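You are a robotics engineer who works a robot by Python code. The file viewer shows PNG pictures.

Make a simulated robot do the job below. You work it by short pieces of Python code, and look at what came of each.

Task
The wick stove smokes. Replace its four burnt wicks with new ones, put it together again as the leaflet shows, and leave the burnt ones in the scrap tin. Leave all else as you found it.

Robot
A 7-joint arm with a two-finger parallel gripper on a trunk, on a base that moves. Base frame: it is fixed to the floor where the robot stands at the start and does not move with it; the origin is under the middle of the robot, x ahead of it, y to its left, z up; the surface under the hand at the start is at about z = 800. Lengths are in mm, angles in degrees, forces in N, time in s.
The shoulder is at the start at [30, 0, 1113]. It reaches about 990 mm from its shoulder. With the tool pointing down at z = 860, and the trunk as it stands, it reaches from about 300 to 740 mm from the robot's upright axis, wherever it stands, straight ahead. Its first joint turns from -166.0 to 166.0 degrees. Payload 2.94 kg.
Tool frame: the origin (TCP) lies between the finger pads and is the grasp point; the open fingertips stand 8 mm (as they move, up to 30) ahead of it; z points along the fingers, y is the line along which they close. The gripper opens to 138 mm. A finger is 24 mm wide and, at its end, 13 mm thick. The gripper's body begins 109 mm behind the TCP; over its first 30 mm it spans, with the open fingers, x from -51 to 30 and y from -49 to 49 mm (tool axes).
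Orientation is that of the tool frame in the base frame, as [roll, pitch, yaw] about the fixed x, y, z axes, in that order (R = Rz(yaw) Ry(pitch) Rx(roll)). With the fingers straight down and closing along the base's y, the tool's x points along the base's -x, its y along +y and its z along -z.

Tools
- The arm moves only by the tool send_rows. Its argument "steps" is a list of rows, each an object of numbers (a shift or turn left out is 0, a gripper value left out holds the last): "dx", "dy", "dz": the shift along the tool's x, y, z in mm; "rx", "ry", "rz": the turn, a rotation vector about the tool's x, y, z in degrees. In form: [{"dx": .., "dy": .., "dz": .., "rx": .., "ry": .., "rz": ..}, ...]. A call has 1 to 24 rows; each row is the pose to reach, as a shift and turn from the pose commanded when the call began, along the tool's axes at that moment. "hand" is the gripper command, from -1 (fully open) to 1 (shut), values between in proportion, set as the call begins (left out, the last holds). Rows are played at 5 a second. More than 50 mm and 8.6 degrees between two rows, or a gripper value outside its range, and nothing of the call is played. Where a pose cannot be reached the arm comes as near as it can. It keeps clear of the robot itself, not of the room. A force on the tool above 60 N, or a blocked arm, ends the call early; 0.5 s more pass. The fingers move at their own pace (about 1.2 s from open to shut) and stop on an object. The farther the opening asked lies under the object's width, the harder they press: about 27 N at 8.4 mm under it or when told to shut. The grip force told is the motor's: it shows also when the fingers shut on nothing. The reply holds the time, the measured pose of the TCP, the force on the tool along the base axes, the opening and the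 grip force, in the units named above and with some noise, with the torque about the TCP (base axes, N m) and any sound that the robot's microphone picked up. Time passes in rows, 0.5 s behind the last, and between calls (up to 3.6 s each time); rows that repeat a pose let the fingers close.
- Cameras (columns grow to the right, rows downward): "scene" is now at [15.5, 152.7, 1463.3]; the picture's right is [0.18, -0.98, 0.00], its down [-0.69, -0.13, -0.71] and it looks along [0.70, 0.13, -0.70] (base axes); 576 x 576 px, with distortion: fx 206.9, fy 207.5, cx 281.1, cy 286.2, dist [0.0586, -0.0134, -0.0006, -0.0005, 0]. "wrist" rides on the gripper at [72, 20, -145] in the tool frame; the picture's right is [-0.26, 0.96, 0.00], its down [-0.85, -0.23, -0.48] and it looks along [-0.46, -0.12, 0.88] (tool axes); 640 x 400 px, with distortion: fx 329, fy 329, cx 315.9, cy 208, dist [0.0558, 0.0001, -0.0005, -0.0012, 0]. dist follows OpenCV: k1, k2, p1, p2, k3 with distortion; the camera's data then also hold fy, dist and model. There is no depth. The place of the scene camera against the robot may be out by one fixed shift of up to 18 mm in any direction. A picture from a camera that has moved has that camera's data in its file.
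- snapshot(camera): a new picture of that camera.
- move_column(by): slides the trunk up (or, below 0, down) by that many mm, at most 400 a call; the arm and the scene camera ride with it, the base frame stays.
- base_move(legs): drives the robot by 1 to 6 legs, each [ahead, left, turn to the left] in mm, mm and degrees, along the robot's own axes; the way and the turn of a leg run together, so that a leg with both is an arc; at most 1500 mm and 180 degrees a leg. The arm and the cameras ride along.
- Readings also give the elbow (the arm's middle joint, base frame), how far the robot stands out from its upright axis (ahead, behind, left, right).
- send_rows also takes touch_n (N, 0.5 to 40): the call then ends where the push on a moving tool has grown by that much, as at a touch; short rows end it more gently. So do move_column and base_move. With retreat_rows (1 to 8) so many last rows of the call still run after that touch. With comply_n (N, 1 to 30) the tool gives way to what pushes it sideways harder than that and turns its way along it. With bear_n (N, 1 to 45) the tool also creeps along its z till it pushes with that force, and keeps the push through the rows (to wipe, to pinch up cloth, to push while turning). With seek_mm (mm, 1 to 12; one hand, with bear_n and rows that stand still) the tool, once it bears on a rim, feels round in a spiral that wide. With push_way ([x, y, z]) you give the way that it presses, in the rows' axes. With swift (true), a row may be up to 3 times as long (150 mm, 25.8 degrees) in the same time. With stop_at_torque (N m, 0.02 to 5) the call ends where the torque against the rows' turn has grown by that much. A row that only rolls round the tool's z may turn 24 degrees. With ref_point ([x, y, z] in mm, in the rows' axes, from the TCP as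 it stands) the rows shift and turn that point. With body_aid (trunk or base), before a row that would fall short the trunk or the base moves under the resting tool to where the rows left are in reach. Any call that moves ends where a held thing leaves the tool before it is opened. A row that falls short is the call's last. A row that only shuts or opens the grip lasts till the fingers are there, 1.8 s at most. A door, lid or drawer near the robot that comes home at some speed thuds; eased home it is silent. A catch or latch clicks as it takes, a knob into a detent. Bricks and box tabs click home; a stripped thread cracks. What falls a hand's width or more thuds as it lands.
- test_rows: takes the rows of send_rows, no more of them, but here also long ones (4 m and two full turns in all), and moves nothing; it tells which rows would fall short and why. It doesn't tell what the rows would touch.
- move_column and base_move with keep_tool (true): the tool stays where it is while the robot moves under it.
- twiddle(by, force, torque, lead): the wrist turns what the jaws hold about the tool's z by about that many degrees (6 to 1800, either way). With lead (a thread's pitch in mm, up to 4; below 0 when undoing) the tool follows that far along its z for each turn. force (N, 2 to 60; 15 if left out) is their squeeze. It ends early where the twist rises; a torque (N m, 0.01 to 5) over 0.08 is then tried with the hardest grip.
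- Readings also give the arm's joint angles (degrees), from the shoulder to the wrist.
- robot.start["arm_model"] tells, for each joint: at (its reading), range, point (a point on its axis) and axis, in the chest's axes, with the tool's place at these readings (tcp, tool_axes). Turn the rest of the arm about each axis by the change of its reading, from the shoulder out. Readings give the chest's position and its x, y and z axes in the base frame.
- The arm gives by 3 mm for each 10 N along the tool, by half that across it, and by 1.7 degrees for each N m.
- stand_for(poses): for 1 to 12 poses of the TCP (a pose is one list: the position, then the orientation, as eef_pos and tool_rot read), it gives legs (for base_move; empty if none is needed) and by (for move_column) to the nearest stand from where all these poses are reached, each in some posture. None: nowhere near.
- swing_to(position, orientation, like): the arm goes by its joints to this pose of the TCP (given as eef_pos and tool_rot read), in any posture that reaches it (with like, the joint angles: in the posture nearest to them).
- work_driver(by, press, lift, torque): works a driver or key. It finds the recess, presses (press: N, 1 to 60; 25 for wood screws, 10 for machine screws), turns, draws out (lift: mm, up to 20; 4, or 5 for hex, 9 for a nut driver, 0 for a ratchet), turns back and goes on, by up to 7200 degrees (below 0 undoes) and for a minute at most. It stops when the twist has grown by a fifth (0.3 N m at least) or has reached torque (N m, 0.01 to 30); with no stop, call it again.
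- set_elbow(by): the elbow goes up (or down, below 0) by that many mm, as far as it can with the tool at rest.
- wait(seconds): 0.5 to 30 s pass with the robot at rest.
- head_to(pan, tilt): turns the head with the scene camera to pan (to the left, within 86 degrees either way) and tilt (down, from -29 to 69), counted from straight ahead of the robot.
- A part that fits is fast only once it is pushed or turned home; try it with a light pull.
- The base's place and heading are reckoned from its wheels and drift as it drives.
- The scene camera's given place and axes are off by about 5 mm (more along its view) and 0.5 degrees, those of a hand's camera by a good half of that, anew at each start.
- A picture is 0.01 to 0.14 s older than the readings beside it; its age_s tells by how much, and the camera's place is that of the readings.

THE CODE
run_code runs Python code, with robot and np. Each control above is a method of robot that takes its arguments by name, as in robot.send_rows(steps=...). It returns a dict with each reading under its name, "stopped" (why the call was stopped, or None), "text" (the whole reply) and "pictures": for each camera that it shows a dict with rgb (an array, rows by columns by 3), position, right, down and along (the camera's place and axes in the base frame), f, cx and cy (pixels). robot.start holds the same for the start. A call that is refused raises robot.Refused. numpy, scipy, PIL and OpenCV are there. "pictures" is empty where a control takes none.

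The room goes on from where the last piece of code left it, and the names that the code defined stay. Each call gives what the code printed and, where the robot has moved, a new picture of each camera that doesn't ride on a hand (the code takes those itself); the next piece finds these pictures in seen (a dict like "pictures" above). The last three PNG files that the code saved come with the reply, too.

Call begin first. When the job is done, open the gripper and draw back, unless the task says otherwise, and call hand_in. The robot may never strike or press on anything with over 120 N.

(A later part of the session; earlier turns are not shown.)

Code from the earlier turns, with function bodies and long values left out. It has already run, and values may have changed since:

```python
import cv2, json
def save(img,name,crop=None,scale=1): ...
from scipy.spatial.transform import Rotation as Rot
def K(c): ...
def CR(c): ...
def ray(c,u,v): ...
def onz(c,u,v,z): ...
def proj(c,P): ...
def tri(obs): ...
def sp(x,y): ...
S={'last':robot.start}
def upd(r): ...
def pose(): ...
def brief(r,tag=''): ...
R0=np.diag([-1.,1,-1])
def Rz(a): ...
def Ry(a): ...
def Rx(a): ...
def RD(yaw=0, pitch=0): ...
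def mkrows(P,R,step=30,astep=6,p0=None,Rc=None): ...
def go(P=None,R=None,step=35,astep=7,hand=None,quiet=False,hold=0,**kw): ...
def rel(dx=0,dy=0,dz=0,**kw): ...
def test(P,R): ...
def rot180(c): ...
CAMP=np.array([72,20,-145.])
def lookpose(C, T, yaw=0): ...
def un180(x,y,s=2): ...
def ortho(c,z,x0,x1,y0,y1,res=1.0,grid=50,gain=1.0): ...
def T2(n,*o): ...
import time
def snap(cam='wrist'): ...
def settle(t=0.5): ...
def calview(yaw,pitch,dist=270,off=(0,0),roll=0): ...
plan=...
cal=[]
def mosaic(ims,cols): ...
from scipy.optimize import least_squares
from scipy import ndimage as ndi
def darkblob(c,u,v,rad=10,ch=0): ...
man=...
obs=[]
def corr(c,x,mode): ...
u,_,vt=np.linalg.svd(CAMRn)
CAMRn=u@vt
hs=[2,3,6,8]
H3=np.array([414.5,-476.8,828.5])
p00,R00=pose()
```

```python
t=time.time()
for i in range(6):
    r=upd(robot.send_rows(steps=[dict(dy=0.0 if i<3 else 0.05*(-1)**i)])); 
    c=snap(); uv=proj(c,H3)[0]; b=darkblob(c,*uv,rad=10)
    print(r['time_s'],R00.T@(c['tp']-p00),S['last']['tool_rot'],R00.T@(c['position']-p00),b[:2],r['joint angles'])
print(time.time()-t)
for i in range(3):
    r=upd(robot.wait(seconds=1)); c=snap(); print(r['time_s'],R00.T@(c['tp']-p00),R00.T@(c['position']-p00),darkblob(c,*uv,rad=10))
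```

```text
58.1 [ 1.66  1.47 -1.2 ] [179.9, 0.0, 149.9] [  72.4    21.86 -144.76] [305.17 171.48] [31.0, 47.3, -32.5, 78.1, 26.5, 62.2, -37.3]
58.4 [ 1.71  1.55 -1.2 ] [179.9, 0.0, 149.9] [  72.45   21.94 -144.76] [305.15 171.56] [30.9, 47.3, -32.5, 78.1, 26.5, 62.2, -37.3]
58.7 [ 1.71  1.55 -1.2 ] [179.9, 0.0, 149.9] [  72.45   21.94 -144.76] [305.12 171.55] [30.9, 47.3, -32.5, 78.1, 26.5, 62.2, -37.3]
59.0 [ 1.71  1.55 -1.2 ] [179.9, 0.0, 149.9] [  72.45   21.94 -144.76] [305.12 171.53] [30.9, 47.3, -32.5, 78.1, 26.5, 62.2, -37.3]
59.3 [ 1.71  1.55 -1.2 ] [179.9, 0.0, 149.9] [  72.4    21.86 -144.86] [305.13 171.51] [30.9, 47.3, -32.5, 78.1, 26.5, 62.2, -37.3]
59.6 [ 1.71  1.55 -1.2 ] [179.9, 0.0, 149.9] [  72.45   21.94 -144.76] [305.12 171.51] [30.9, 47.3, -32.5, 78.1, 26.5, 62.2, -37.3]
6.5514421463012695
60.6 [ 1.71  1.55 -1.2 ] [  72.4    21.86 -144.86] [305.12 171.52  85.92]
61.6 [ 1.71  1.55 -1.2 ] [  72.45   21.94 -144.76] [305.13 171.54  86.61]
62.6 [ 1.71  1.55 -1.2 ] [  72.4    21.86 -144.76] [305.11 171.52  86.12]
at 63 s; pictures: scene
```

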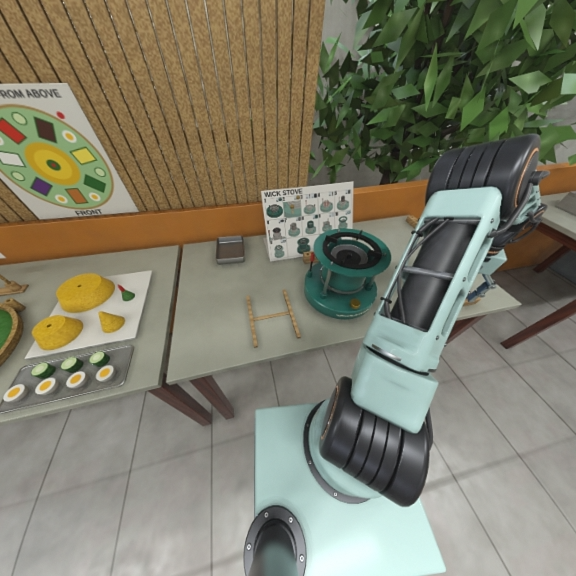

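```python
AM=robot.start['arm_model']
def FK(r,dq=np.zeros(7)):
    q=np.array(r['joint angles'])+dq; p=np.array(AM['tcp'],float); R=np.array(AM['tool_axes'],float).T
    for j in range(6,-1,-1):
        a=np.array(AM['axis'][j],float); a/=np.linalg.norm(a); o=np.array(AM['point'][j],float)
        Q=Rot.from_rotvec(a*(q[j]-AM['at'][j]),degrees=True).as_matrix(); p=o+Q@(p-o); R=Q@R
    C=np.array(r['chest axes'],float).T
    return np.array(r['chest position'])+p,R
LOG=[]
def upd(r):
    if 'eef_pos' in r:
        S['last']=r; LOG.append({k:v for k,v in r.items() if k not in('pictures','text')})
    return r
for i in range(12):
    d=[dict(dy=3.0),dict(dx=3.0),dict(dy=-3.0),dict(dx=-3.0)][(i//3)%4]
    r=upd(robot.send_rows(steps=[d]*2)); c=snap(); uv=proj(c,H3)[0]; b=darkblob(c,*uv,rad=10)
    pf,Rf=FK(r); c2=dict(c); c2['position']=pf+Rf@CAMP; c2['right'],c2['down'],c2['along']=CAMRn@Rf.T
    print(R00.T@(c['tp']-p00),R00.T@(pf-p00),Rot.from_matrix(Rf@c['tR'].T).as_rotvec(degrees=True),R00.T@(onz(c,b[0],b[1],828.5)-H3)[:3],R00.T@(onz(c2,b[0],b[1],828.5)-H3),r['chest position'],r['chest axes'][0])
```

```text
[ 0.02  4.03 -0.59] [-1.12  4.07 -0.93] [-0.07  0.05 -0.04] [-0.85 -2.49 -0.  ] [-1.92 -1.92 -0.  ] [0.7, -0.8, 1114.5] [1.0, 0.0, -0.0001]
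[0.11 7.57 0.11] [-0.76  7.13 -1.26] [-0.07 -0.03  0.01] [ 0.11 -2.49 -0.  ] [-2.09 -2.66 -0.  ] [0.7, -0.8, 1114.5] [1.0, 0.0, -0.0001]
[ 0.48  9.2  -1.58] [-1.05  9.89 -1.19] [-0.07 -0.04  0.03] [-0.89 -0.93 -0.  ] [-2.34 -2.03 -0.  ] [0.7, -0.8, 1114.5] [1.0, 0.0, -0.0001]
[ 1.61  9.36 -1.58] [ 1.21 10.3  -1.96] [-0.13 -0.01  0.04] [-1.51 -1.31 -0.  ] [-2.54 -1.42 -0.  ] [0.6, -0.9, 1114.5] [1.0, 0.0, -0.0001]
[ 5.97 11.1  -1.48] [ 4.75  9.37 -1.44] [-0.16  0.14 -0.03] [-0.9  -1.37 -0.  ] [-2.24 -2.78 -0.  ] [0.6, -0.9, 1114.5] [1.0, 0.0, 0.0]
[ 8.66 10.35 -0.58] [ 7.85 10.18 -1.16] [-0.09  0.03 -0.04] [-1.02 -2.47 -0.  ] [-1.84 -2.06 -0.  ] [0.6, -0.9, 1114.5] [1.0, 0.0, 0.0]
[ 8.64  7.93 -0.09] [ 7.41  7.41 -1.05] [-0.05  0.03 -0.01] [-0.44 -0.92 -0.  ] [-1.86 -1.46 -0.  ] [0.6, -1.0, 1114.5] [1.0, 0.0, 0.0]
[ 7.11  4.09 -2.19] [ 7.02  3.91 -2.14] [-0.11 -0.03  0.04] [-0.43 -2.07 -0.  ] [-3.02 -1.77 -0.  ] [0.6, -0.9, 1114.5] [1.0, 0.0, 0.0]
[8.14 1.29 1.1 ] [ 7.67  0.73 -0.06] [-0.05  0.09 -0.01] [-1.52 -2.52 -0.  ] [-1.7  -1.88 -0.  ] [0.6, -1.0, 1114.5] [1.0, 0.0, 0.0]
[ 4.56  3.48 -0.99] [ 3.98  2.18 -1.27] [-0.12  0.07 -0.  ] [-1.19 -2.99 -0.01] [-2.45 -1.97 -0.  ] [0.6, -0.9, 1114.5] [1.0, 0.0, -0.0001]
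[ 3.83  1.83 -0.5 ] [ 1.44  1.6  -1.27] [-0.08  0.1  -0.02] [-0.74 -1.62 -0.  ] [-2.   -2.31 -0.  ] [0.6, -0.9, 1114.5] [1.0, 0.0, 0.0]
[-0.42  2.67 -1.4 ] [-0.86  1.04 -2.41] [-0.15  0.06 -0.09] [-0.66 -1.84 -0.  ] [-1.66 -2.7  -0.  ] [0.7, -0.9, 1114.5] [1.0, 0.0, -0.0001]
at 69 s; pictures: scene
```

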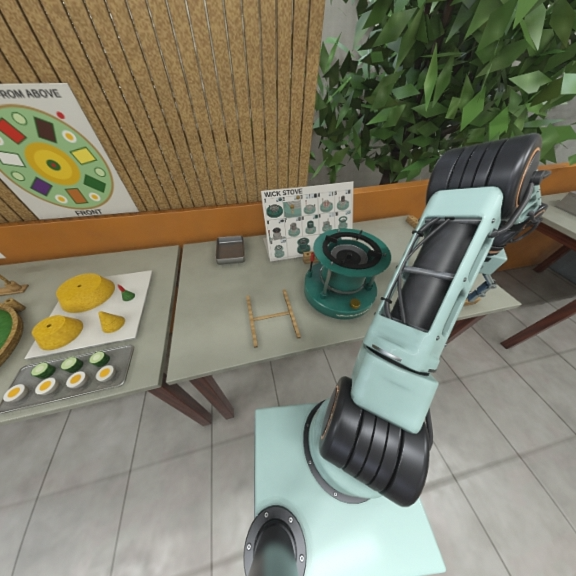

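```python
FKOFF=np.array([0.7,0.3,0.5])
def est(r=None):
    r=r or S['last']; pf,Rf=FK(r); Re=Rot.from_euler('xyz',r['tool_rot'],degrees=True).as_matrix()
    R=Rot.from_rotvec(0.3*Rot.from_matrix(Rf@Re.T).as_rotvec()).as_matrix()@Re
    return 0.6*(pf+R@FKOFF)+0.4*np.array(r['eef_pos']),R
CMD={}
def resync(): CMD['p'],CMD['R']=est()
resync()
def pose(): return CMD['p'].copy(),CMD['R'].copy()
def brief(r,tag=''):
    snd=[l for l in r['text'].split('\n') if not any(l.startswith(k) for k in ['time_s','eef_pos','tool_rot','wrist_force','ft_torque','grip_width','finger_force','joint angles','elbow','trunk travel','robot x','stands out','chest','head pan','joints allow'])]
    p,R=est(r)
    print(tag,'est',np.round(p,1),'err',np.round(p-CMD['p'],1),'aerr',np.round(Rot.from_matrix(R@CMD['R'].T).as_rotvec(degrees=True),1),'F',r.get('wrist_force'),'T',r.get('ft_torque'),'g',r.get('grip_width'),r.get('finger_force'),'STOP:'+str(r['stopped']) if r['stopped'] else '',' | '.join(snd))
def H(w): return float(np.clip(1-2*w/138.2,-1,1))
class Halt(Exception): pass
def go(P=None,R=None,step=35,astep=7,w=None,quiet=False,hold=1,strict=True,**kw):
    p0,Rc=pose()
    P=p0 if P is None else np.array(P,float)
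    if R is None: R=Rc
    while True:
        p0,Rc=pose()
        rows=mkrows(P,R,step,astep); more=len(rows)>24-hold
        rows=rows[:24-hold]; l=rows[-1]
        if not more: rows=rows+[l]*hold
        a=dict(steps=rows,**kw)
        if w is not None: a['hand']=H(w)
        r=upd(robot.send_rows(**a))
        CMD['p']=p0+Rc@np.array([l['dx'],l['dy'],l['dz']]); CMD['R']=Rc@Rot.from_rotvec([l['rx'],l['ry'],l['rz']],degrees=True).as_matrix()
        short='out of reach' in r['text']
        if r['stopped'] or short or not more: break
    if not quiet or r['stopped'] or short: brief(r,'go')
    if r['stopped'] or short or 'comply_n' in kw or 'bear_n' in kw:
        resync()
        if strict and (short or (r['stopped'] and 'touch_n' not in kw)): raise Halt(r['text'])
    return r
def grip(w,n=3,quiet=False):
    r=upd(robot.send_rows(steps=[{}]*n,hand=H(w)))
    if not quiet: brief(r,'grip')
    return r
CX=np.zeros(6)
def snap(cam='wrist'):
    c=dict(robot.snapshot(camera=cam)['pictures'][cam]); c['r']=dict(LOG[-1]); c['g']=S['last']['grip_width']
    if cam=='wrist':
        p,R=est(); c['raw']=(np.array(c['position']),CR(c))
        c['tp']=0.75*p+0.25*(np.array(c['position'])-R@CAMP); c['tR']=R
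        c=corr(c,CX,'eef')
    return c
go([520,-440,1000],RD(-20,0))
fing=[]
for w in [138.2,110,80,60,40,20,10,0]:
    grip(w,4,quiet=True); settle(); fing.append(snap()); print(w,fing[-1]['g'],S['last']['finger_force'])
save(mosaic([rot180(c) for c in fing[:4]],2),'a.png'); save(mosaic([rot180(c)[:320,160:480] for c in fing[4:]],2),'b.png',scale=2)
```

```text
go est [ 520.3 -438.6  998. ] err [ 0.3  1.4 -2. ] aerr [-0.3  0.2 -0.1] F [0.1, -0.8, 0.3] T [0.0, 0.05, 0.03] g 138.2 0.0  
138.2 138.2 0.0
110 109.8 0.1
80 80.1 0.2
60 60.2 0.0
40 39.9 0.2
20 20.1 0.0
10 10.1 0.0
0 0.0 21.3
at 84 s; pictures: scene, a.png, b.png
```

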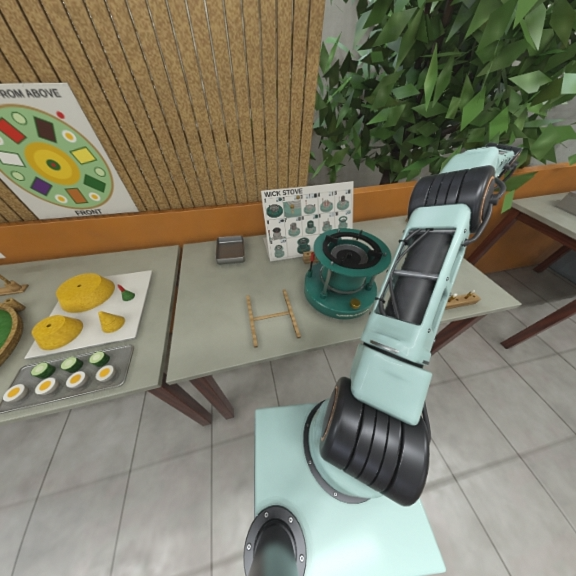

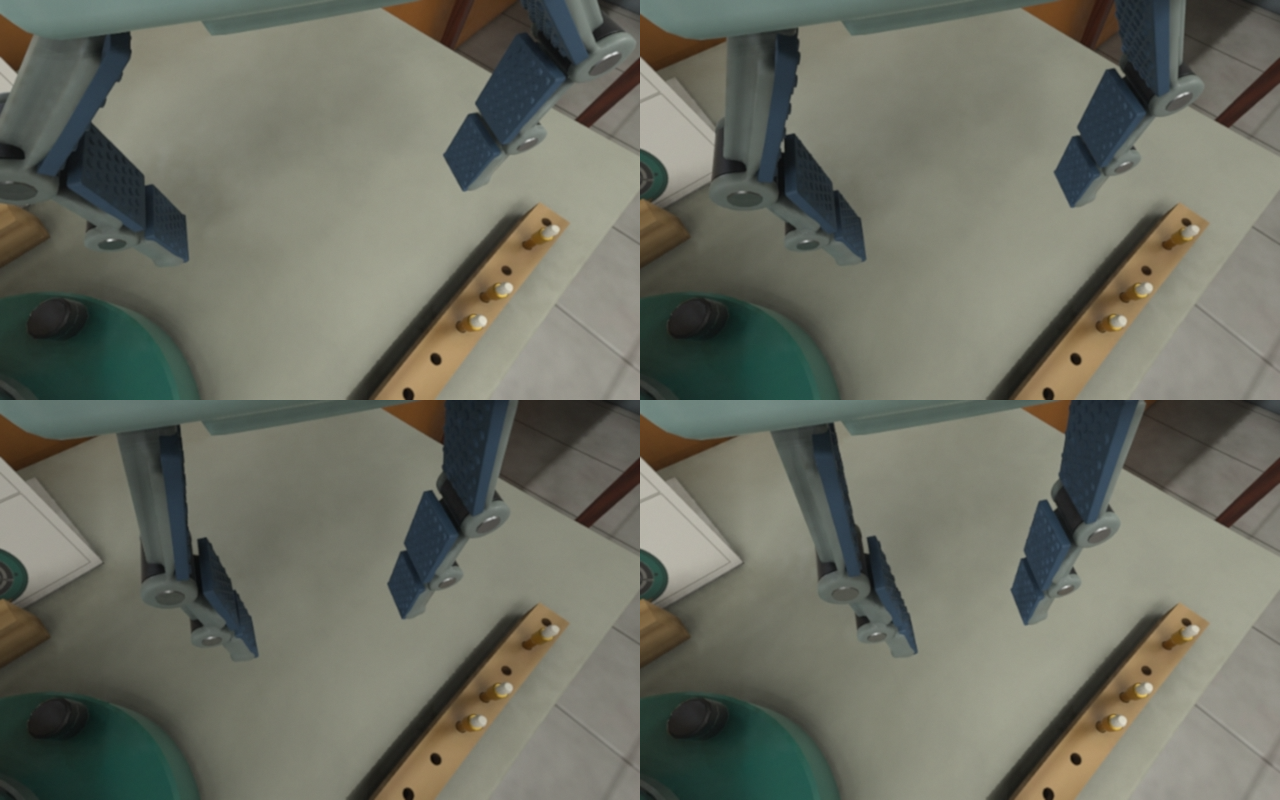

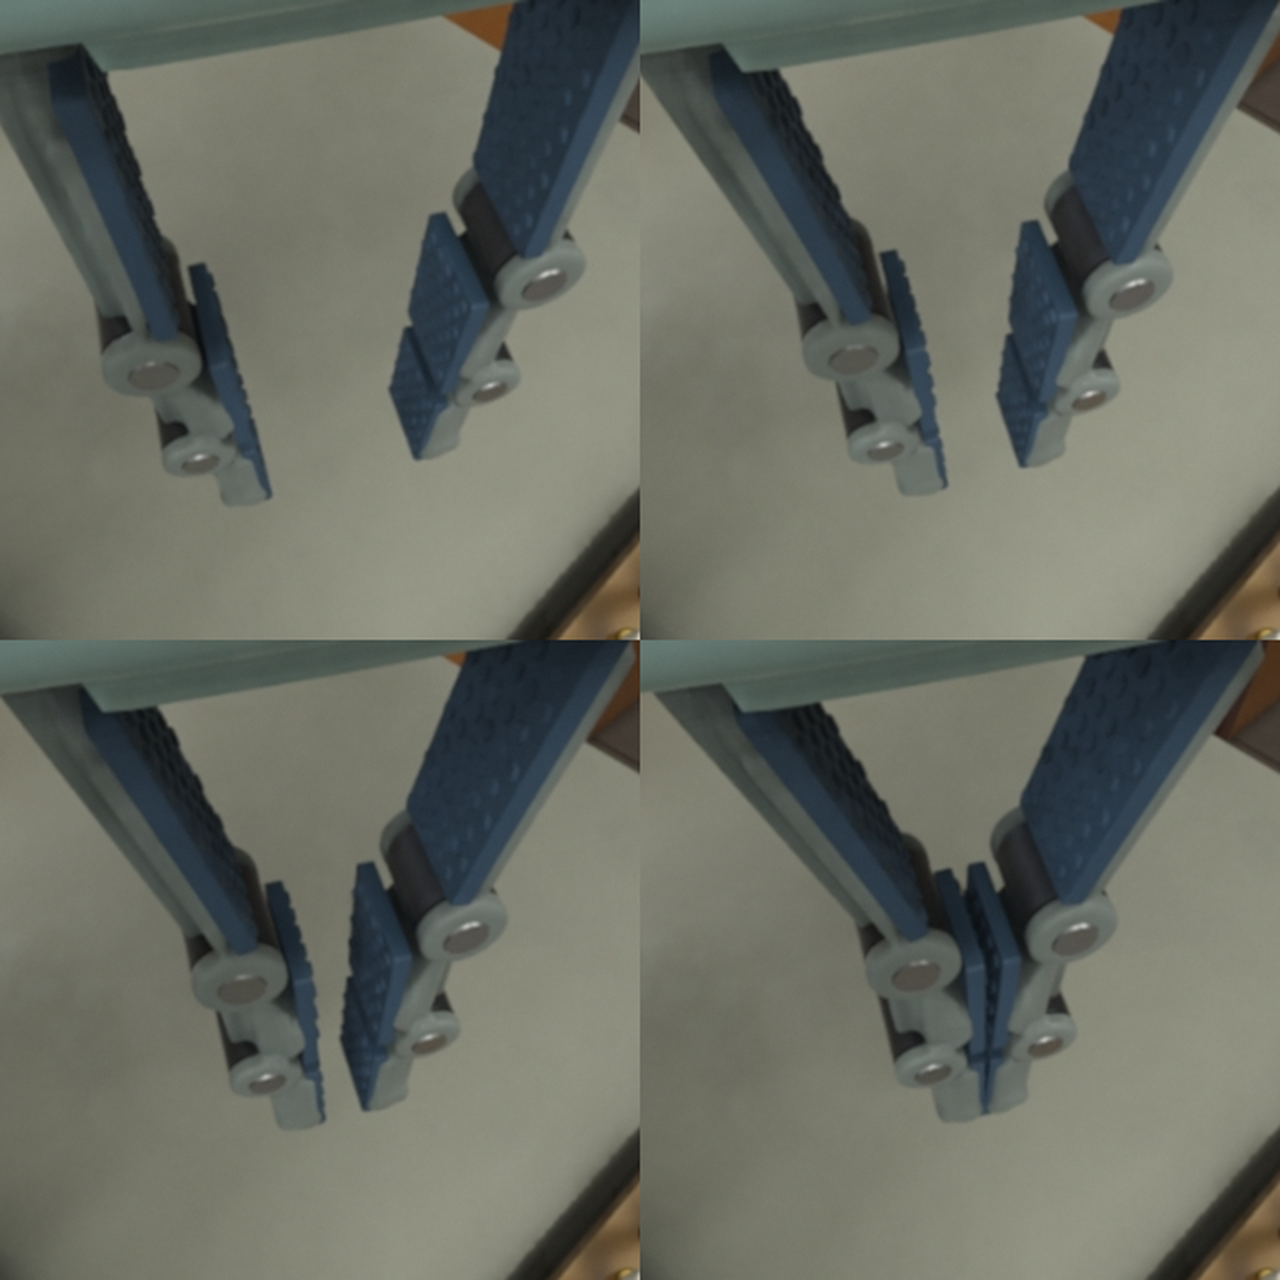

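```python
def toolcam(c):
    t=dict(c); t['position']=c['tR'].T@(c['position']-c['tp']); t['right'],t['down'],t['along']=CR(c)@c['tR']; return t
def onplane(c,u,v,n,d):
    r=ray(c,u,v); o=np.array(c['position']); n=np.array(n,float); return o+r*(d-n@o)/(n@r)
tc=toolcam(fing[0])
def f1(x,y): return 639-x,399-y
def f2(x,y): return 639-(160+(x%640)/2-.25),399-((y%640)/2-.25)
pts={138.2:[un180(377,522),un180(927,382),un180(888,312)],109.8:[f1(866-640,262),f1(1071-640,207),f1(1054-640,174)],80.1:[f1(259,257),f1(404,219),f1(388,187)],60.2:[f1(277,253),f1(386,225),f1(371,191)],
39.9:[f2(271,497),f2(415,460),f2(389,389)],20.1:[f2(948,488),f2(1021,468),f2(996,397)],10.1:[f2(326,1121),f2(364,1111),f2(340,1042)],0:[f2(987,1114)]*2}
for g,p in pts.items():
    print(g,onplane(tc,*p[0],[1,0,0],12),onplane(tc,*p[1],[1,0,0],12),onplane(tc,*p[2],[1,0,0],-12) if len(p)>2 else '')
for n,p in dict(hubL=(897,1070),hubR=(1076,1030),hubLc=(932,1072),hubRc=(1045,1043),tipL=(941,1118),tipR=(1026,1098),kL=(865,965),kR=(1116,920),padtop=(987,1055)).items(): print(n,onplane(tc,*f2(*p),[1,0,0],13))
go([520,-440,850],RD(-20,0))
r=go([520,-440,815],step=3,touch_n=3)
rel(dz=5); resync(); r=rel(dz=-8,step=0.5,touch_n=2)
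rel(dz=30)
```

```text
138.2 [12.   68.82  6.55] [ 12.   -71.14   5.9 ] [-12.   -72.38   8.31]
109.8 [12.   55.23 21.22] [ 12.   -57.03  17.63] [-12.   -58.27  21.69]
80.1 [12.   39.2  26.67] [ 12.   -43.31  25.75] [-12.   -43.71  30.59]
60.2 [12.   29.59 27.79] [ 12.   -33.03  28.07] [-12.   -32.79  30.42]
39.9 [12.   19.49 27.82] [ 12.   -21.89  28.  ] [-12.   -22.08  29.32]
20.1 [12.    9.1  28.32] [ 12.   -11.87  27.4 ] [-12.   -11.79  29.31]
10.1 [12.    3.97 26.45] [12.   -6.88 26.3 ] [-12.    -6.86  30.05]
0 [12.   -1.98 25.21] [12.   -1.98 25.21] 
hubL [ 13.    19.22 -18.38]
hubR [ 13.   -20.93 -16.45]
hubLc [ 13.    11.9  -13.05]
hubRc [ 13.   -14.06 -13.64]
tipL [13.   10.92 16.51]
tipR [ 13.   -12.22  17.83]
kL [ 13.    20.46 -58.84]
kR [ 13.   -21.95 -55.59]
padtop [ 13.    -0.59 -14.82]
go est [ 519.6 -441.7  848.3] err [-0.4 -1.7 -1.7] aerr [-0.2  0.  -0.1] F [0.3, 0.1, 0.0] T [0.0, -0.01, 0.0] g 0.0 21.2  
go est [ 519.4 -440.1  825.3] err [-0.6 -0.1 10.3] aerr [-0.2  0.1 -0.1] F [0.4, -0.5, 0.9] T [0.04, -0.02, -0.01] g 0.0 21.7 STOP:stopped in row 10: the force on the tool changed by as much as was asked; the commanded pose now lies on the row's line, as far along as the tool got stopped in row 10: the force on the tool changed by as much as was asked; the commanded pose now lies on the row's line, as far along as the tool got
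go est [ 519.6 -439.8  830.6] err [0.2 0.3 0.3] aerr [-0. -0. -0.] F [-0.8, -0.8, -1.0] T [0.0, 0.0, 0.0] g 0.0 21.4  
go est [ 519.1 -440.1  825.8] err [-0.5 -0.3  3.2] aerr [ 0.   0.1 -0. ] F [0.0, 0.7, -0.7] T [0.01, 0.01, -0.02] g 0.0 21.4 STOP:stopped in row 13: the force on the tool changed by as much as was asked; the commanded pose now lies on the row's line, as far along as the tool got stopped in row 13: the force on the tool changed by as much as was asked; the commanded pose now lies on the row's line, as far along as the tool got
go est [ 517.4 -440.8  855.5] err [-1.7 -0.7 -0.3] aerr [-0. -0.  0.] F [-1.0, -0.4, 0.3] T [0.01, 0.03, -0.01] g 0.0 21.2
at 93 s; pictures: scene
```

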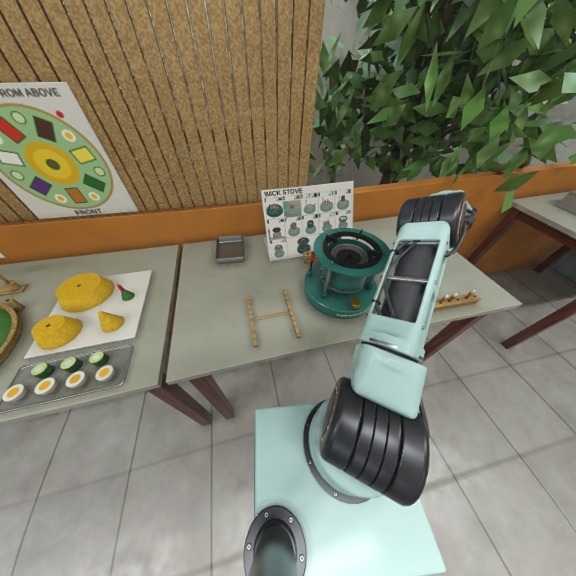

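```python
go([500,-440,950],w=138.2,quiet=True)
HP={2:[409.3,-440.5,828.5],3:[414.5,-476.8,828.5],6:[430,-585.5,828.3],8:[440.3,-658,828.3]}
plan=[(-30,0,250,(0,0)),(-90,0,250,(0,0)),(-90,-25,240,(0,0)),(-120,10,330,(30,30)),(-60,-20,340,(-40,0)),(-45,-15,240,(0,0)),(0,-10,245,(0,0)),(45,0,255,(0,0)),(90,-15,245,(0,0)),(100,0,340,(30,0)),(50,-10,340,(0,-40)),(10,10,330,(0,40))]
cal2=[]
for pl in plan:
    P,R=calview(*pl)
    C=P+R@CAMP
    if np.hypot(C[0]-528,C[1]+164)<190 and C[2]<1120: print('skip',pl,C); continue
    r=go(P,R,quiet=True,hold=3,strict=False); cal2.append(snap()); c=cal2[-1]
    print(pl,np.round(P),c['tp']-P,Rot.from_matrix(c['tR']@R.T).as_rotvec(degrees=True))
obs2=[]
for i,c in enumerate(cal2):
    for h,P in HP.items():
        uv=proj(c,P)[0]; b=darkblob(c,*uv,rad=11)
        if b is None: continue
        d=np.linalg.norm(np.array(P)-c['position']); cosang=abs((c['position']-P)[2])/d; ex=np.pi*(4.3*329/((np.array(P)-c['position'])@c['along']))**2*cosang
        ok=0.75<b[2]/ex<1.35 and np.hypot(*(b[:2]-uv))<5
        if ok: obs2.append((i,h,b[0],b[1]))
print(len(obs2))
fo=[(g,k,p[k]) for g,p in pts.items() for k in range(len(p)) if g>0]
gs=[g for g in pts if g>0]
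def f(x):
    o=[]
    for i,h,u,v in obs2: o+=list(proj(corr(cal2[i],x,'eef'),x[6+3*hs.index(h):9+3*hs.index(h)])[0]-[u,v])
    t=corr(dict(fing[0],tp=np.zeros(3),tR=np.eye(3)),x,'eef')
    for g,k,uv in fo:
        z=x[18+gs.index(g)]; hw=x[-1]; e=x[-2]
        P=[[hw,g/2+e,z],[hw,-g/2-e,z],[-hw,-g/2-e,z]][k]
        o+=list((proj(t,P)[0]-uv)*0.35)
    return np.r_[o,x[:3]/3*.4,x[3:6]/.3*.4]
x0=np.r_[np.zeros(6),np.ravel([HP[h] for h in hs]),[8,20,27,29,29,28,27],0,12]
s=least_squares(f,x0,loss='soft_l1',f_scale=0.7); print(s.x[:6],s.x[6:18].reshape(-1,3),s.x[18:],np.sqrt(np.mean(s.fun[:2*len(obs2)]**2)),np.sqrt(np.diag(np.linalg.inv(s.jac.T@s.jac)))[:6]*.4)
print(s.fun[:2*len(obs2)].reshape(-1,2).T); print(s.fun[2*len(obs2):-6].reshape(-1,2).T/.35)
```

```text
(-30, 0, 250, (0, 0)) [ 384. -469.  897.] [ 1.49  0.83 -1.39] [-0.01 -0.26  0.4 ]
(-90, 0, 250, (0, 0)) [ 427. -458.  897.] [ 0.94 -0.29  0.93] [-0.11 -0.01  0.13]
go est [ 427.2 -489.4  898. ] err [ 1.6  4.3 -0. ] aerr [-3.2 -0.   0.4] F [0.7, 0.1, -0.9] T [0.0, -0.01, 0.0] g 137.8 0.0  out of reach, approached as far as the arm can: row 4 (row 4: the arm is stretched; short by 5.0 mm and 3.0 degrees)
(-90, -25, 240, (0, 0)) [ 426. -494.  898.] [1.31 4.55 0.21] [-3.2  -0.04  0.41]
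(-120, 10, 330, (30, 30)) [ 489. -459.  971.] [-0.7   0.35  0.68] [ 0.03 -0.44  0.09]
(-60, -20, 340, (-40, 0)) [ 384. -477.  999.] [-1.    0.63  0.66] [-0.04  0.07 -0.07]
(-45, -15, 240, (0, 0)) [ 409. -479.  896.] [-0.47  0.08 -0.01] [ 0.09 -0.08 -0.15]
(0, -10, 245, (0, 0)) [ 388. -489.  899.] [-1.01 -0.51 -0.23] [-0.1  -0.19 -0.29]
(45, 0, 255, (0, 0)) [ 375. -523.  901.] [-1.51 -1.37  0.22] [ 0.12 -0.01 -0.12]
(90, -15, 245, (0, 0)) [ 404. -520.  901.] [ 0.01 -0.11  0.45] [ 0.12 -0.29  0.15]
(100, 0, 340, (30, 0)) [ 377. -584.  976.] [ 0.22 -1.26 -0.85] [-0.02  0.11 -0.07]
(50, -10, 340, (0, -40)) [ 331. -550.  976.] [-0.89  0.18  0.23] [ 0.21  0.15 -0.13]
(10, 10, 330, (0, 40)) [ 341. -500.  976.] [-0.91 -0.73  0.5 ] [ 0.18 -0.02  0.02]
41
[ 2.34 -0.13  2.07  0.05  0.25 -0.22] [[ 410.5  -441.95  829.28]
 [ 415.53 -477.58  829.27]
 [ 430.4  -584.45  829.36]
 [ 440.23 -655.78  829.22]] [ 6.91 19.33 26.41 27.8  27.84 27.74 27.07  0.45 11.22] 0.4011217532149526 [0.26 0.36 0.68 0.07 0.06 0.11]
[[-0.76 -0.63 -0.49 -0.3  -0.14  0.43  0.02  0.06  0.09 -0.58 -0.44 -0.28 -0.17  0.   -0.01 -0.02  0.02  0.4   0.37  0.33  0.16  0.11  0.35  0.24
   0.43  0.76  0.02  0.08  0.23  0.1   0.12  0.09  0.15 -0.28 -0.27 -0.13 -0.09 -0.27 -0.03  0.13  0.51]
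 [ 1.53  1.43  1.24 -0.31 -0.32 -0.16  0.03  0.06  0.32 -0.16 -0.16 -0.06 -0.13  0.03  0.18  0.16  0.34 -0.53 -0.41 -0.49  0.5   0.52  0.41 -0.02
  -0.05 -0.03 -0.47 -0.42 -0.54  0.18  0.21  0.1  -0.05 -0.24 -0.23 -0.19 -0.29 -0.02 -0.1  -0.2   0.25]]
[[-0.36 -0.3  -0.54 -0.74  0.33 -0.23  0.36  1.8   0.29 -0.55  1.06 -0.41 -0.82 -0.44 -0.78 -0.08 -0.44 -1.13  0.05 -0.32 -0.92]
 [-0.62  0.16 -0.03  1.14 -0.61  0.36 -0.21 -0.46  1.33 -0.07  0.21  0.25  0.08  0.44 -0.57  0.35  0.05 -0.49 -0.39 -0.29  0.49]]
at 118 s; pictures: scene
```

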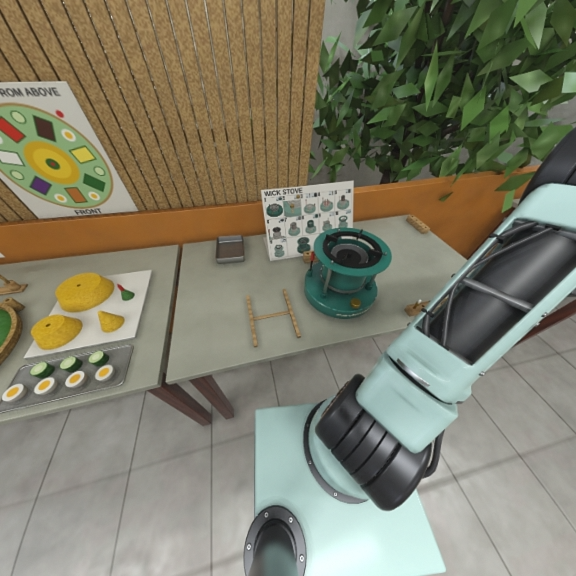

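```python
CX=s.x[:6].copy(); HP={h:s.x[6+3*i:9+3*i].copy() for i,h in enumerate(hs)}
go([400,-450,1130],RD(0,0),quiet=True)
SC=np.array([528,-164,1015.])
def view(T,yaw,pitch,dist,off=(0,0),w=None,roll=0):
    R=Rz(yaw)@Rx(roll)@Ry(-pitch)@R0
    C=np.array(T,float)-R@CAMRn[2]*dist+R@CAMRn[0]*off[0]+R@CAMRn[1]*off[1]
    go(C-R@CAMP,R,quiet=True,hold=3,w=w); return snap()
st=[view(SC,0,-15,280),view(SC,70,0,290),view(SC,-80,0,290)]
for c,n in zip(st,'abc'): save(rot180(c),n+'.png',scale=2); print(c['tp'])
```

```text
[ 500.08 -148.4  1128.01]
[ 491.08 -216.64 1125.78]
[ 532.4  -102.33 1126.54]
at 131 s; pictures: scene, a.png, b.png, c.png
```

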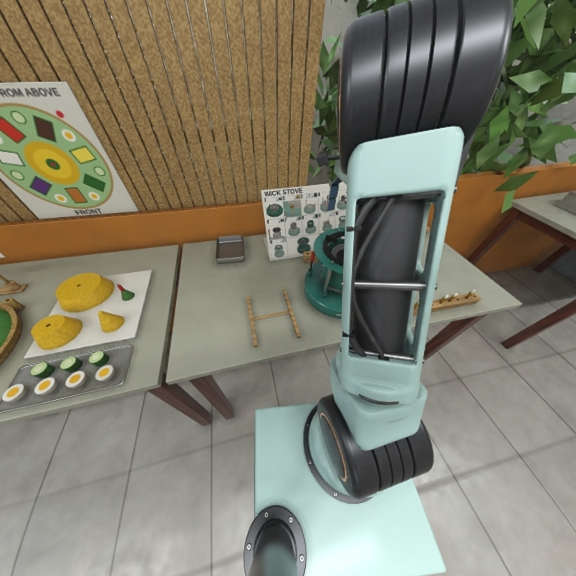

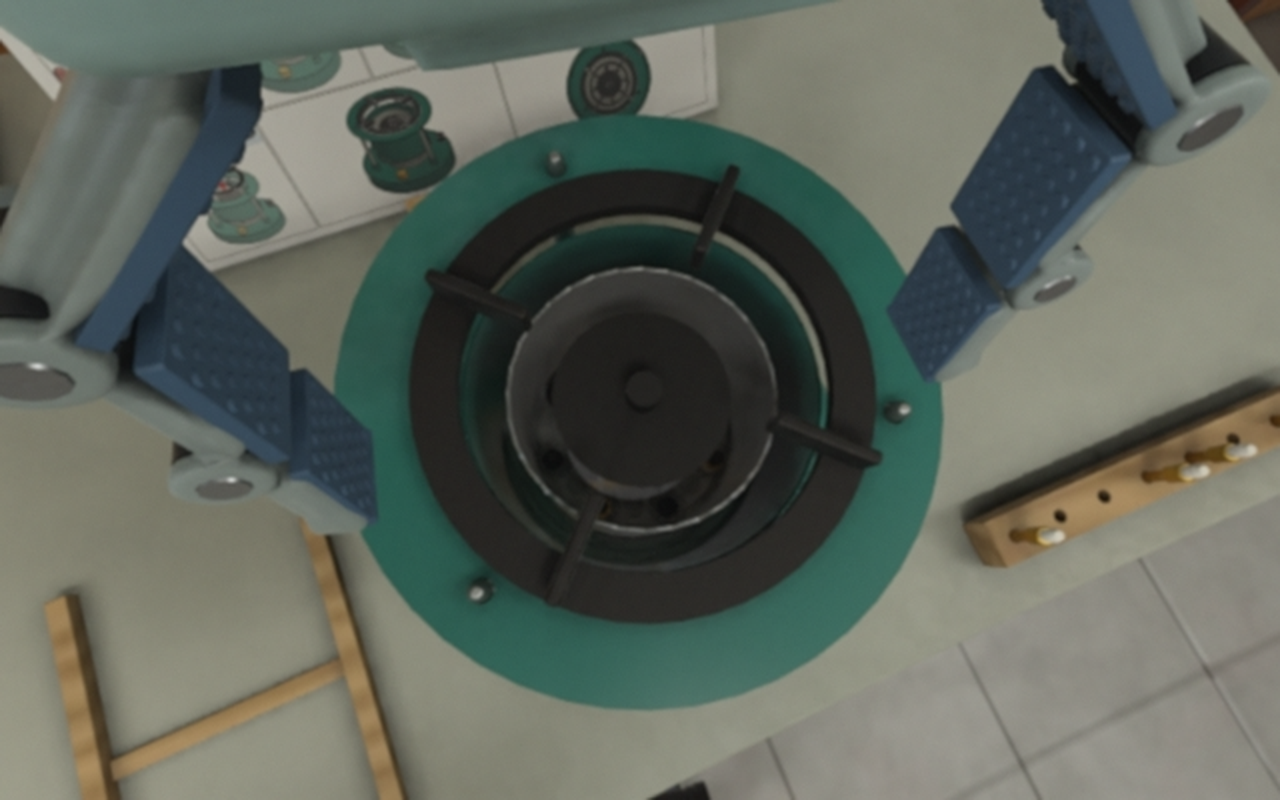

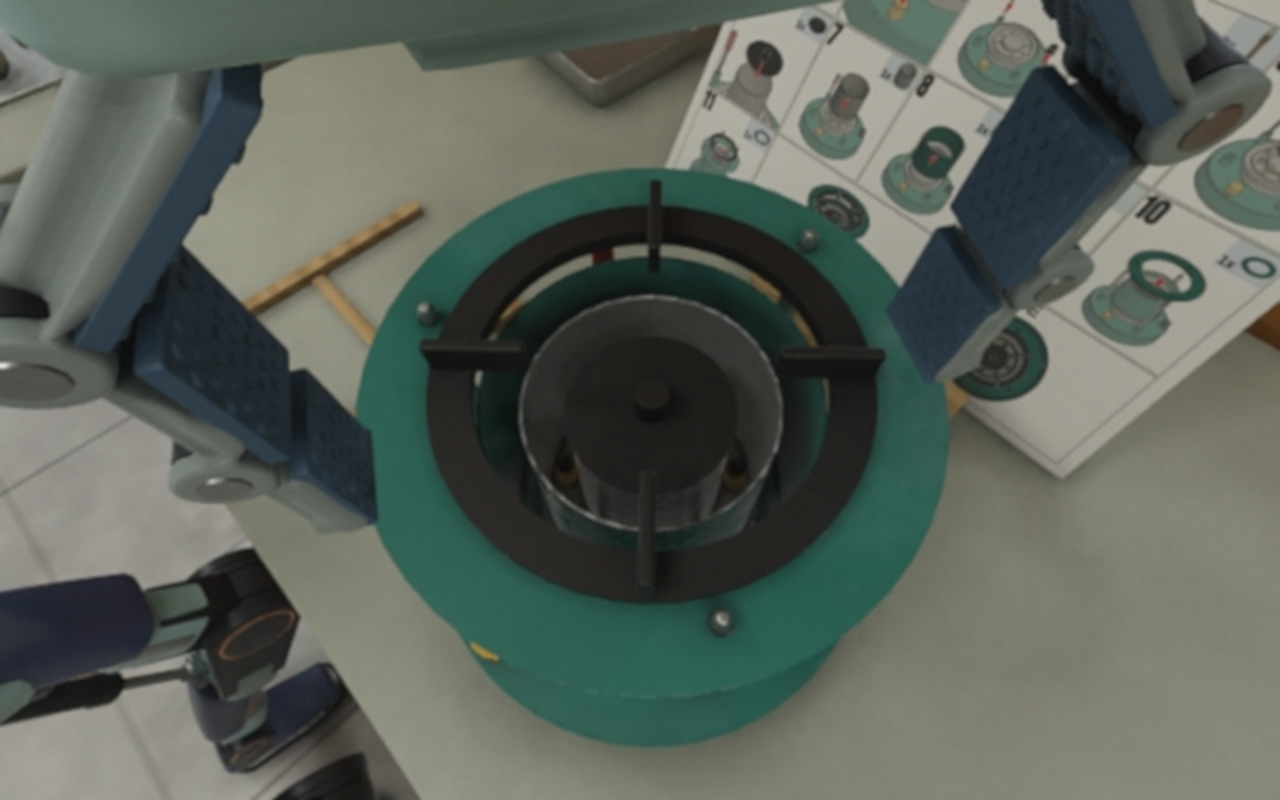

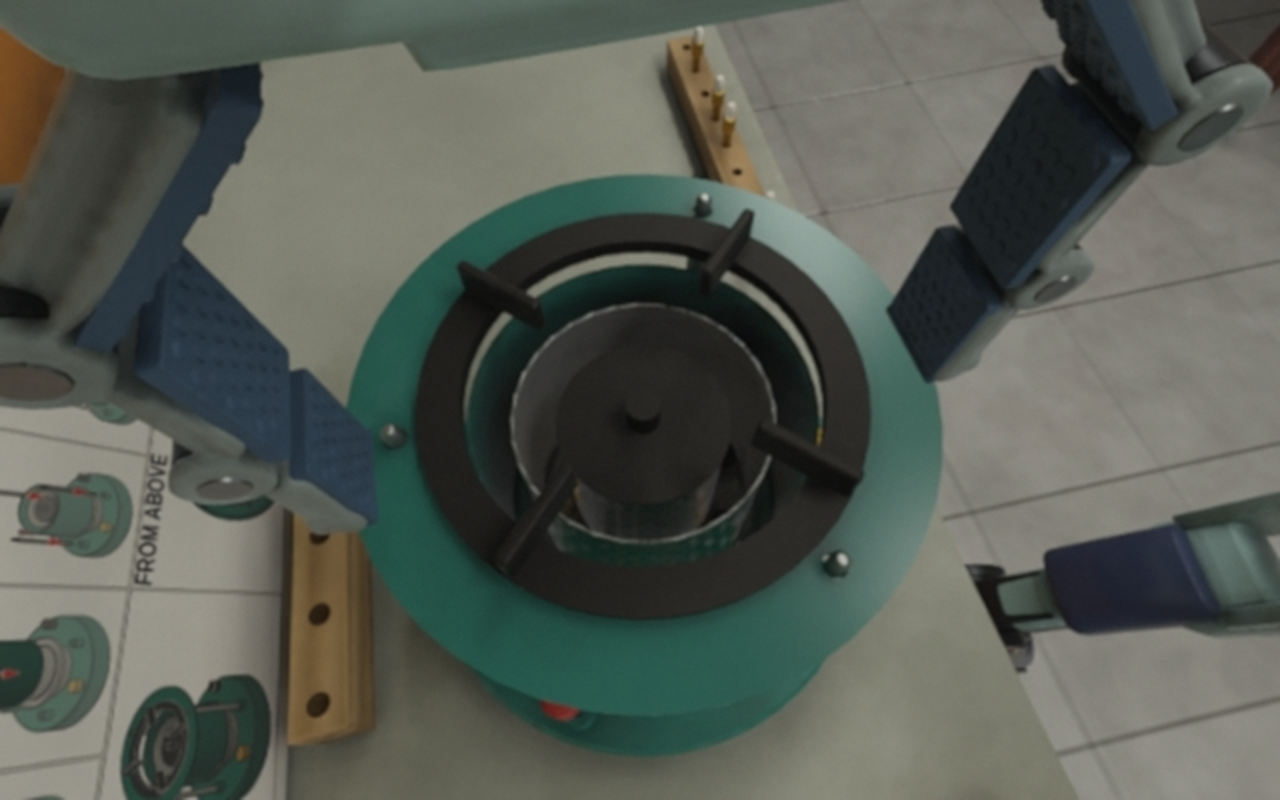

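```python
def circ(p,th,n=None):
    P=np.stack([p[3]*np.cos(th),p[3]*np.sin(th),0*th],1)
    if len(p)>4: P=P@Rot.from_rotvec([p[4],p[5],0],degrees=True).as_matrix().T
    return P+np.array(p[:3])
def edges(c,p,th,W=5,mode='edge',mask=None,minstr=2.0):
    im=cv2.GaussianBlur(np.asarray(c['rgb'],np.float32),(0,0),0.7)
    a=proj(c,circ(p,th)); t=proj(c,circ(p,th+0.01))-a; t/=np.linalg.norm(t,axis=1)[:,None]; n=np.stack([t[:,1],-t[:,0]],1)
    pc=proj(c,p[:3])[0]; n*=np.sign(((a-pc)*n).sum(1))[:,None]
    ss=np.arange(-W-1,W+1.01,0.25); out=[]
    for i in range(len(th)):
        if not(W+3<a[i,0]<636-W and W+3<a[i,1]<396-W): continue
        if mask is not None and mask[int(a[i,1]),int(a[i,0])]: continue
        pr=0
        for k in(-1.5,0,1.5):
            q=a[i]+ss[:,None]*n[i]+k*t[i]
            pr=pr+cv2.remap(im,q[:,0][None].astype(np.float32),q[:,1][None].astype(np.float32),cv2.INTER_LINEAR)[0]/3
        d=(pr[8:]-pr[:-8])/2
        if mode=='edge': g=np.linalg.norm(d,axis=1)
        elif mode=='up': g=d.sum(1)/1.7
        elif mode=='down': g=-d.sum(1)/1.7
        elif mode=='ridge': g=(pr[4:-4].sum(1)*2-pr[8:].sum(1)-pr[:-8].sum(1))
        j=np.argmax(g)
        if j in(0,len(g)-1) or g[j]<minstr: continue
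        out.append((th[i],a[i]+ss[4+j]*n[i],n[i]))
    return out
def fitcirc(views,p0,fix=(),W=(6,3,2),mode='edge',rng=None,masks=None,name='',minstr=2.0):
    p=np.array(p0,float); free=[i for i in range(len(p)) if i not in fix]
    for Wd in W:
        E=[]
        for k,c in enumerate(views):
            th=np.radians(np.arange(0,360,3.) if rng is None or rng[k] is None else np.concatenate([np.arange(a,b,2.) for a,b in np.reshape(rng[k],(-1,2))]))
            e=edges(c,p,th,Wd,mode,gmask(c) if masks is None else masks[k],minstr)
            if e: E.append((c,np.array([x[0] for x in e]),np.array([x[1] for x in e]),np.array([x[2] for x in e])))
        def f(x):
            q=p.copy(); q[free]=x
            return np.concatenate([((proj(c,circ(q,th))-uv)*n).sum(1) for c,th,uv,n in E])
        s=least_squares(f,p[free],loss='cauchy',f_scale=0.5); p[free]=s.x
    print(name,np.round(p,2),'n',len(s.fun),'inl',(abs(s.fun)<0.8).sum(),'med',np.round(np.median(abs(s.fun)),2)); return p
m=np.zeros((800,1280),np.uint8)
for poly in ([(0,0),(860,0),(430,80),(270,75),(215,250),(295,360),(382,425),(385,535),(310,540),(165,505),(100,415),(0,415)],[(1030,0),(1280,0),(1280,120),(1100,290),(975,385),(925,390),(880,312),(945,205),(1035,65)]):
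    cv2.fillPoly(m,[np.array(poly)],1)
GM=m[::2,::2][::-1,::-1]>0
def gmask(c): return GM if c['g']>130 else None
def draw(c,circs=(),pts=(),scale=2,crop=None,gain=1.0):
    im=(255*(np.asarray(c['rgb'],float)/255)**(1/gain)).astype(np.uint8)
    im=cv2.resize(im,None,fx=scale,fy=scale,interpolation=cv2.INTER_CUBIC)
    for p in circs:
        for q in proj(c,circ(np.array(p,float),np.radians(np.arange(0,360,4.)))): cv2.circle(im,tuple(np.round((q+.5)*scale-.5).astype(int).tolist()),1,(255,255,0),-1)
    for P in pts:
        q=proj(c,P)[0]; cv2.drawMarker(im,tuple(np.round((q+.5)*scale-.5).astype(int).tolist()),(255,0,0),cv2.MARKER_CROSS,9,1)
    im=np.ascontiguousarray(im[::-1,::-1])
    if crop: im=im[crop[1]*scale:crop[3]*scale,crop[0]*scale:crop[2]*scale]
    return im
a,b,c=st
pinB=T2('pinB',(a,553,155),(b,810,235),(c,386,435))
pinR=T2('pinR',(a,904,410),(b,723,620),(c,705,198))
pinL=T2('pinL',(a,476,594),(b,422,309),(c,843,563))
print((pinB+pinR+pinL)/3)
for n,o in dict(NE=[(a,735,167),(b,885,355),(c,461,263)],SE=[(a,881,458),(b,646,588),(c,750,211)],SW=[(a,552,601),(b,421,345),(c,860,477)],NW=[(a,427,275),(b,656,181),(c,502,566)],knob=[(a,643,386),(b,653,393),(c,643,402)]).items(): T2(n,*o)
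trO=fitcirc(st,[528,-164,1020,96],name='trivet outer',W=(10,5,2))
rgO=fitcirc(st,[528,-164,1017,126],name='ring outer',W=(10,5,2))
slO=fitcirc(st,[528,-164,995,59],name='sleeve',mode='ridge',W=(10,5,2))
for c,n in zip(st,'abc'): save(draw(c,[trO,rgO,slO],gain=1.5),n+'.png')
```

```text
pinB [ 635.09 -147.47 1024.71] [[np.float64(0.0), np.float64(-1.0)], [np.float64(-0.6), np.float64(0.5)], [np.float64(0.1), np.float64(0.1)]]
pinR [ 489.68 -260.03 1026.54] [[np.float64(-0.1), np.float64(-0.1)], [np.float64(0.3), np.float64(-0.1)], [np.float64(0.3), np.float64(0.1)]]
pinL [ 464.41  -79.05 1025.44] [[np.float64(0.1), np.float64(-0.4)], [np.float64(-0.5), np.float64(0.1)], [np.float64(-0.2), np.float64(0.0)]]
[ 529.72 -162.18 1025.56]
NE [ 604.18 -219.53 1039.98] [[np.float64(-0.5), np.float64(-0.2)], [np.float64(0.2), np.float64(0.2)], [np.float64(0.3), np.float64(-0.2)]]
SE [ 472.96 -237.98 1039.32] [[np.float64(0.0), np.float64(-0.5)], [np.float64(-0.1), np.float64(0.1)], [np.float64(0.3), np.float64(0.1)]]
SW [ 455.1  -106.21 1039.34] [[np.float64(0.1), np.float64(-0.8)], [np.float64(-0.7), np.float64(0.2)], [np.float64(-0.0), np.float64(0.1)]]
NW [ 586.38  -87.04 1038.47] [[np.float64(-0.1), np.float64(0.0)], [np.float64(0.5), np.float64(-0.2)], [np.float64(0.6), np.float64(0.2)]]
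knob [ 530.22 -162.84 1002.05] [[np.float64(-1.0), np.float64(-0.3)], [np.float64(0.4), np.float64(0.5)], [np.float64(0.6), np.float64(-0.4)]]
trivet outer [ 529.82 -162.51 1021.5    95.89] n 346 inl 338 med 0.24
ring outer [ 529.67 -162.56 1017.99  125.51] n 302 inl 289 med 0.23
sleeve [ 529.48 -162.56  993.06   60.72] n 354 inl 349 med 0.24
at 131 s; pictures: a.png, b.png, c.png
```

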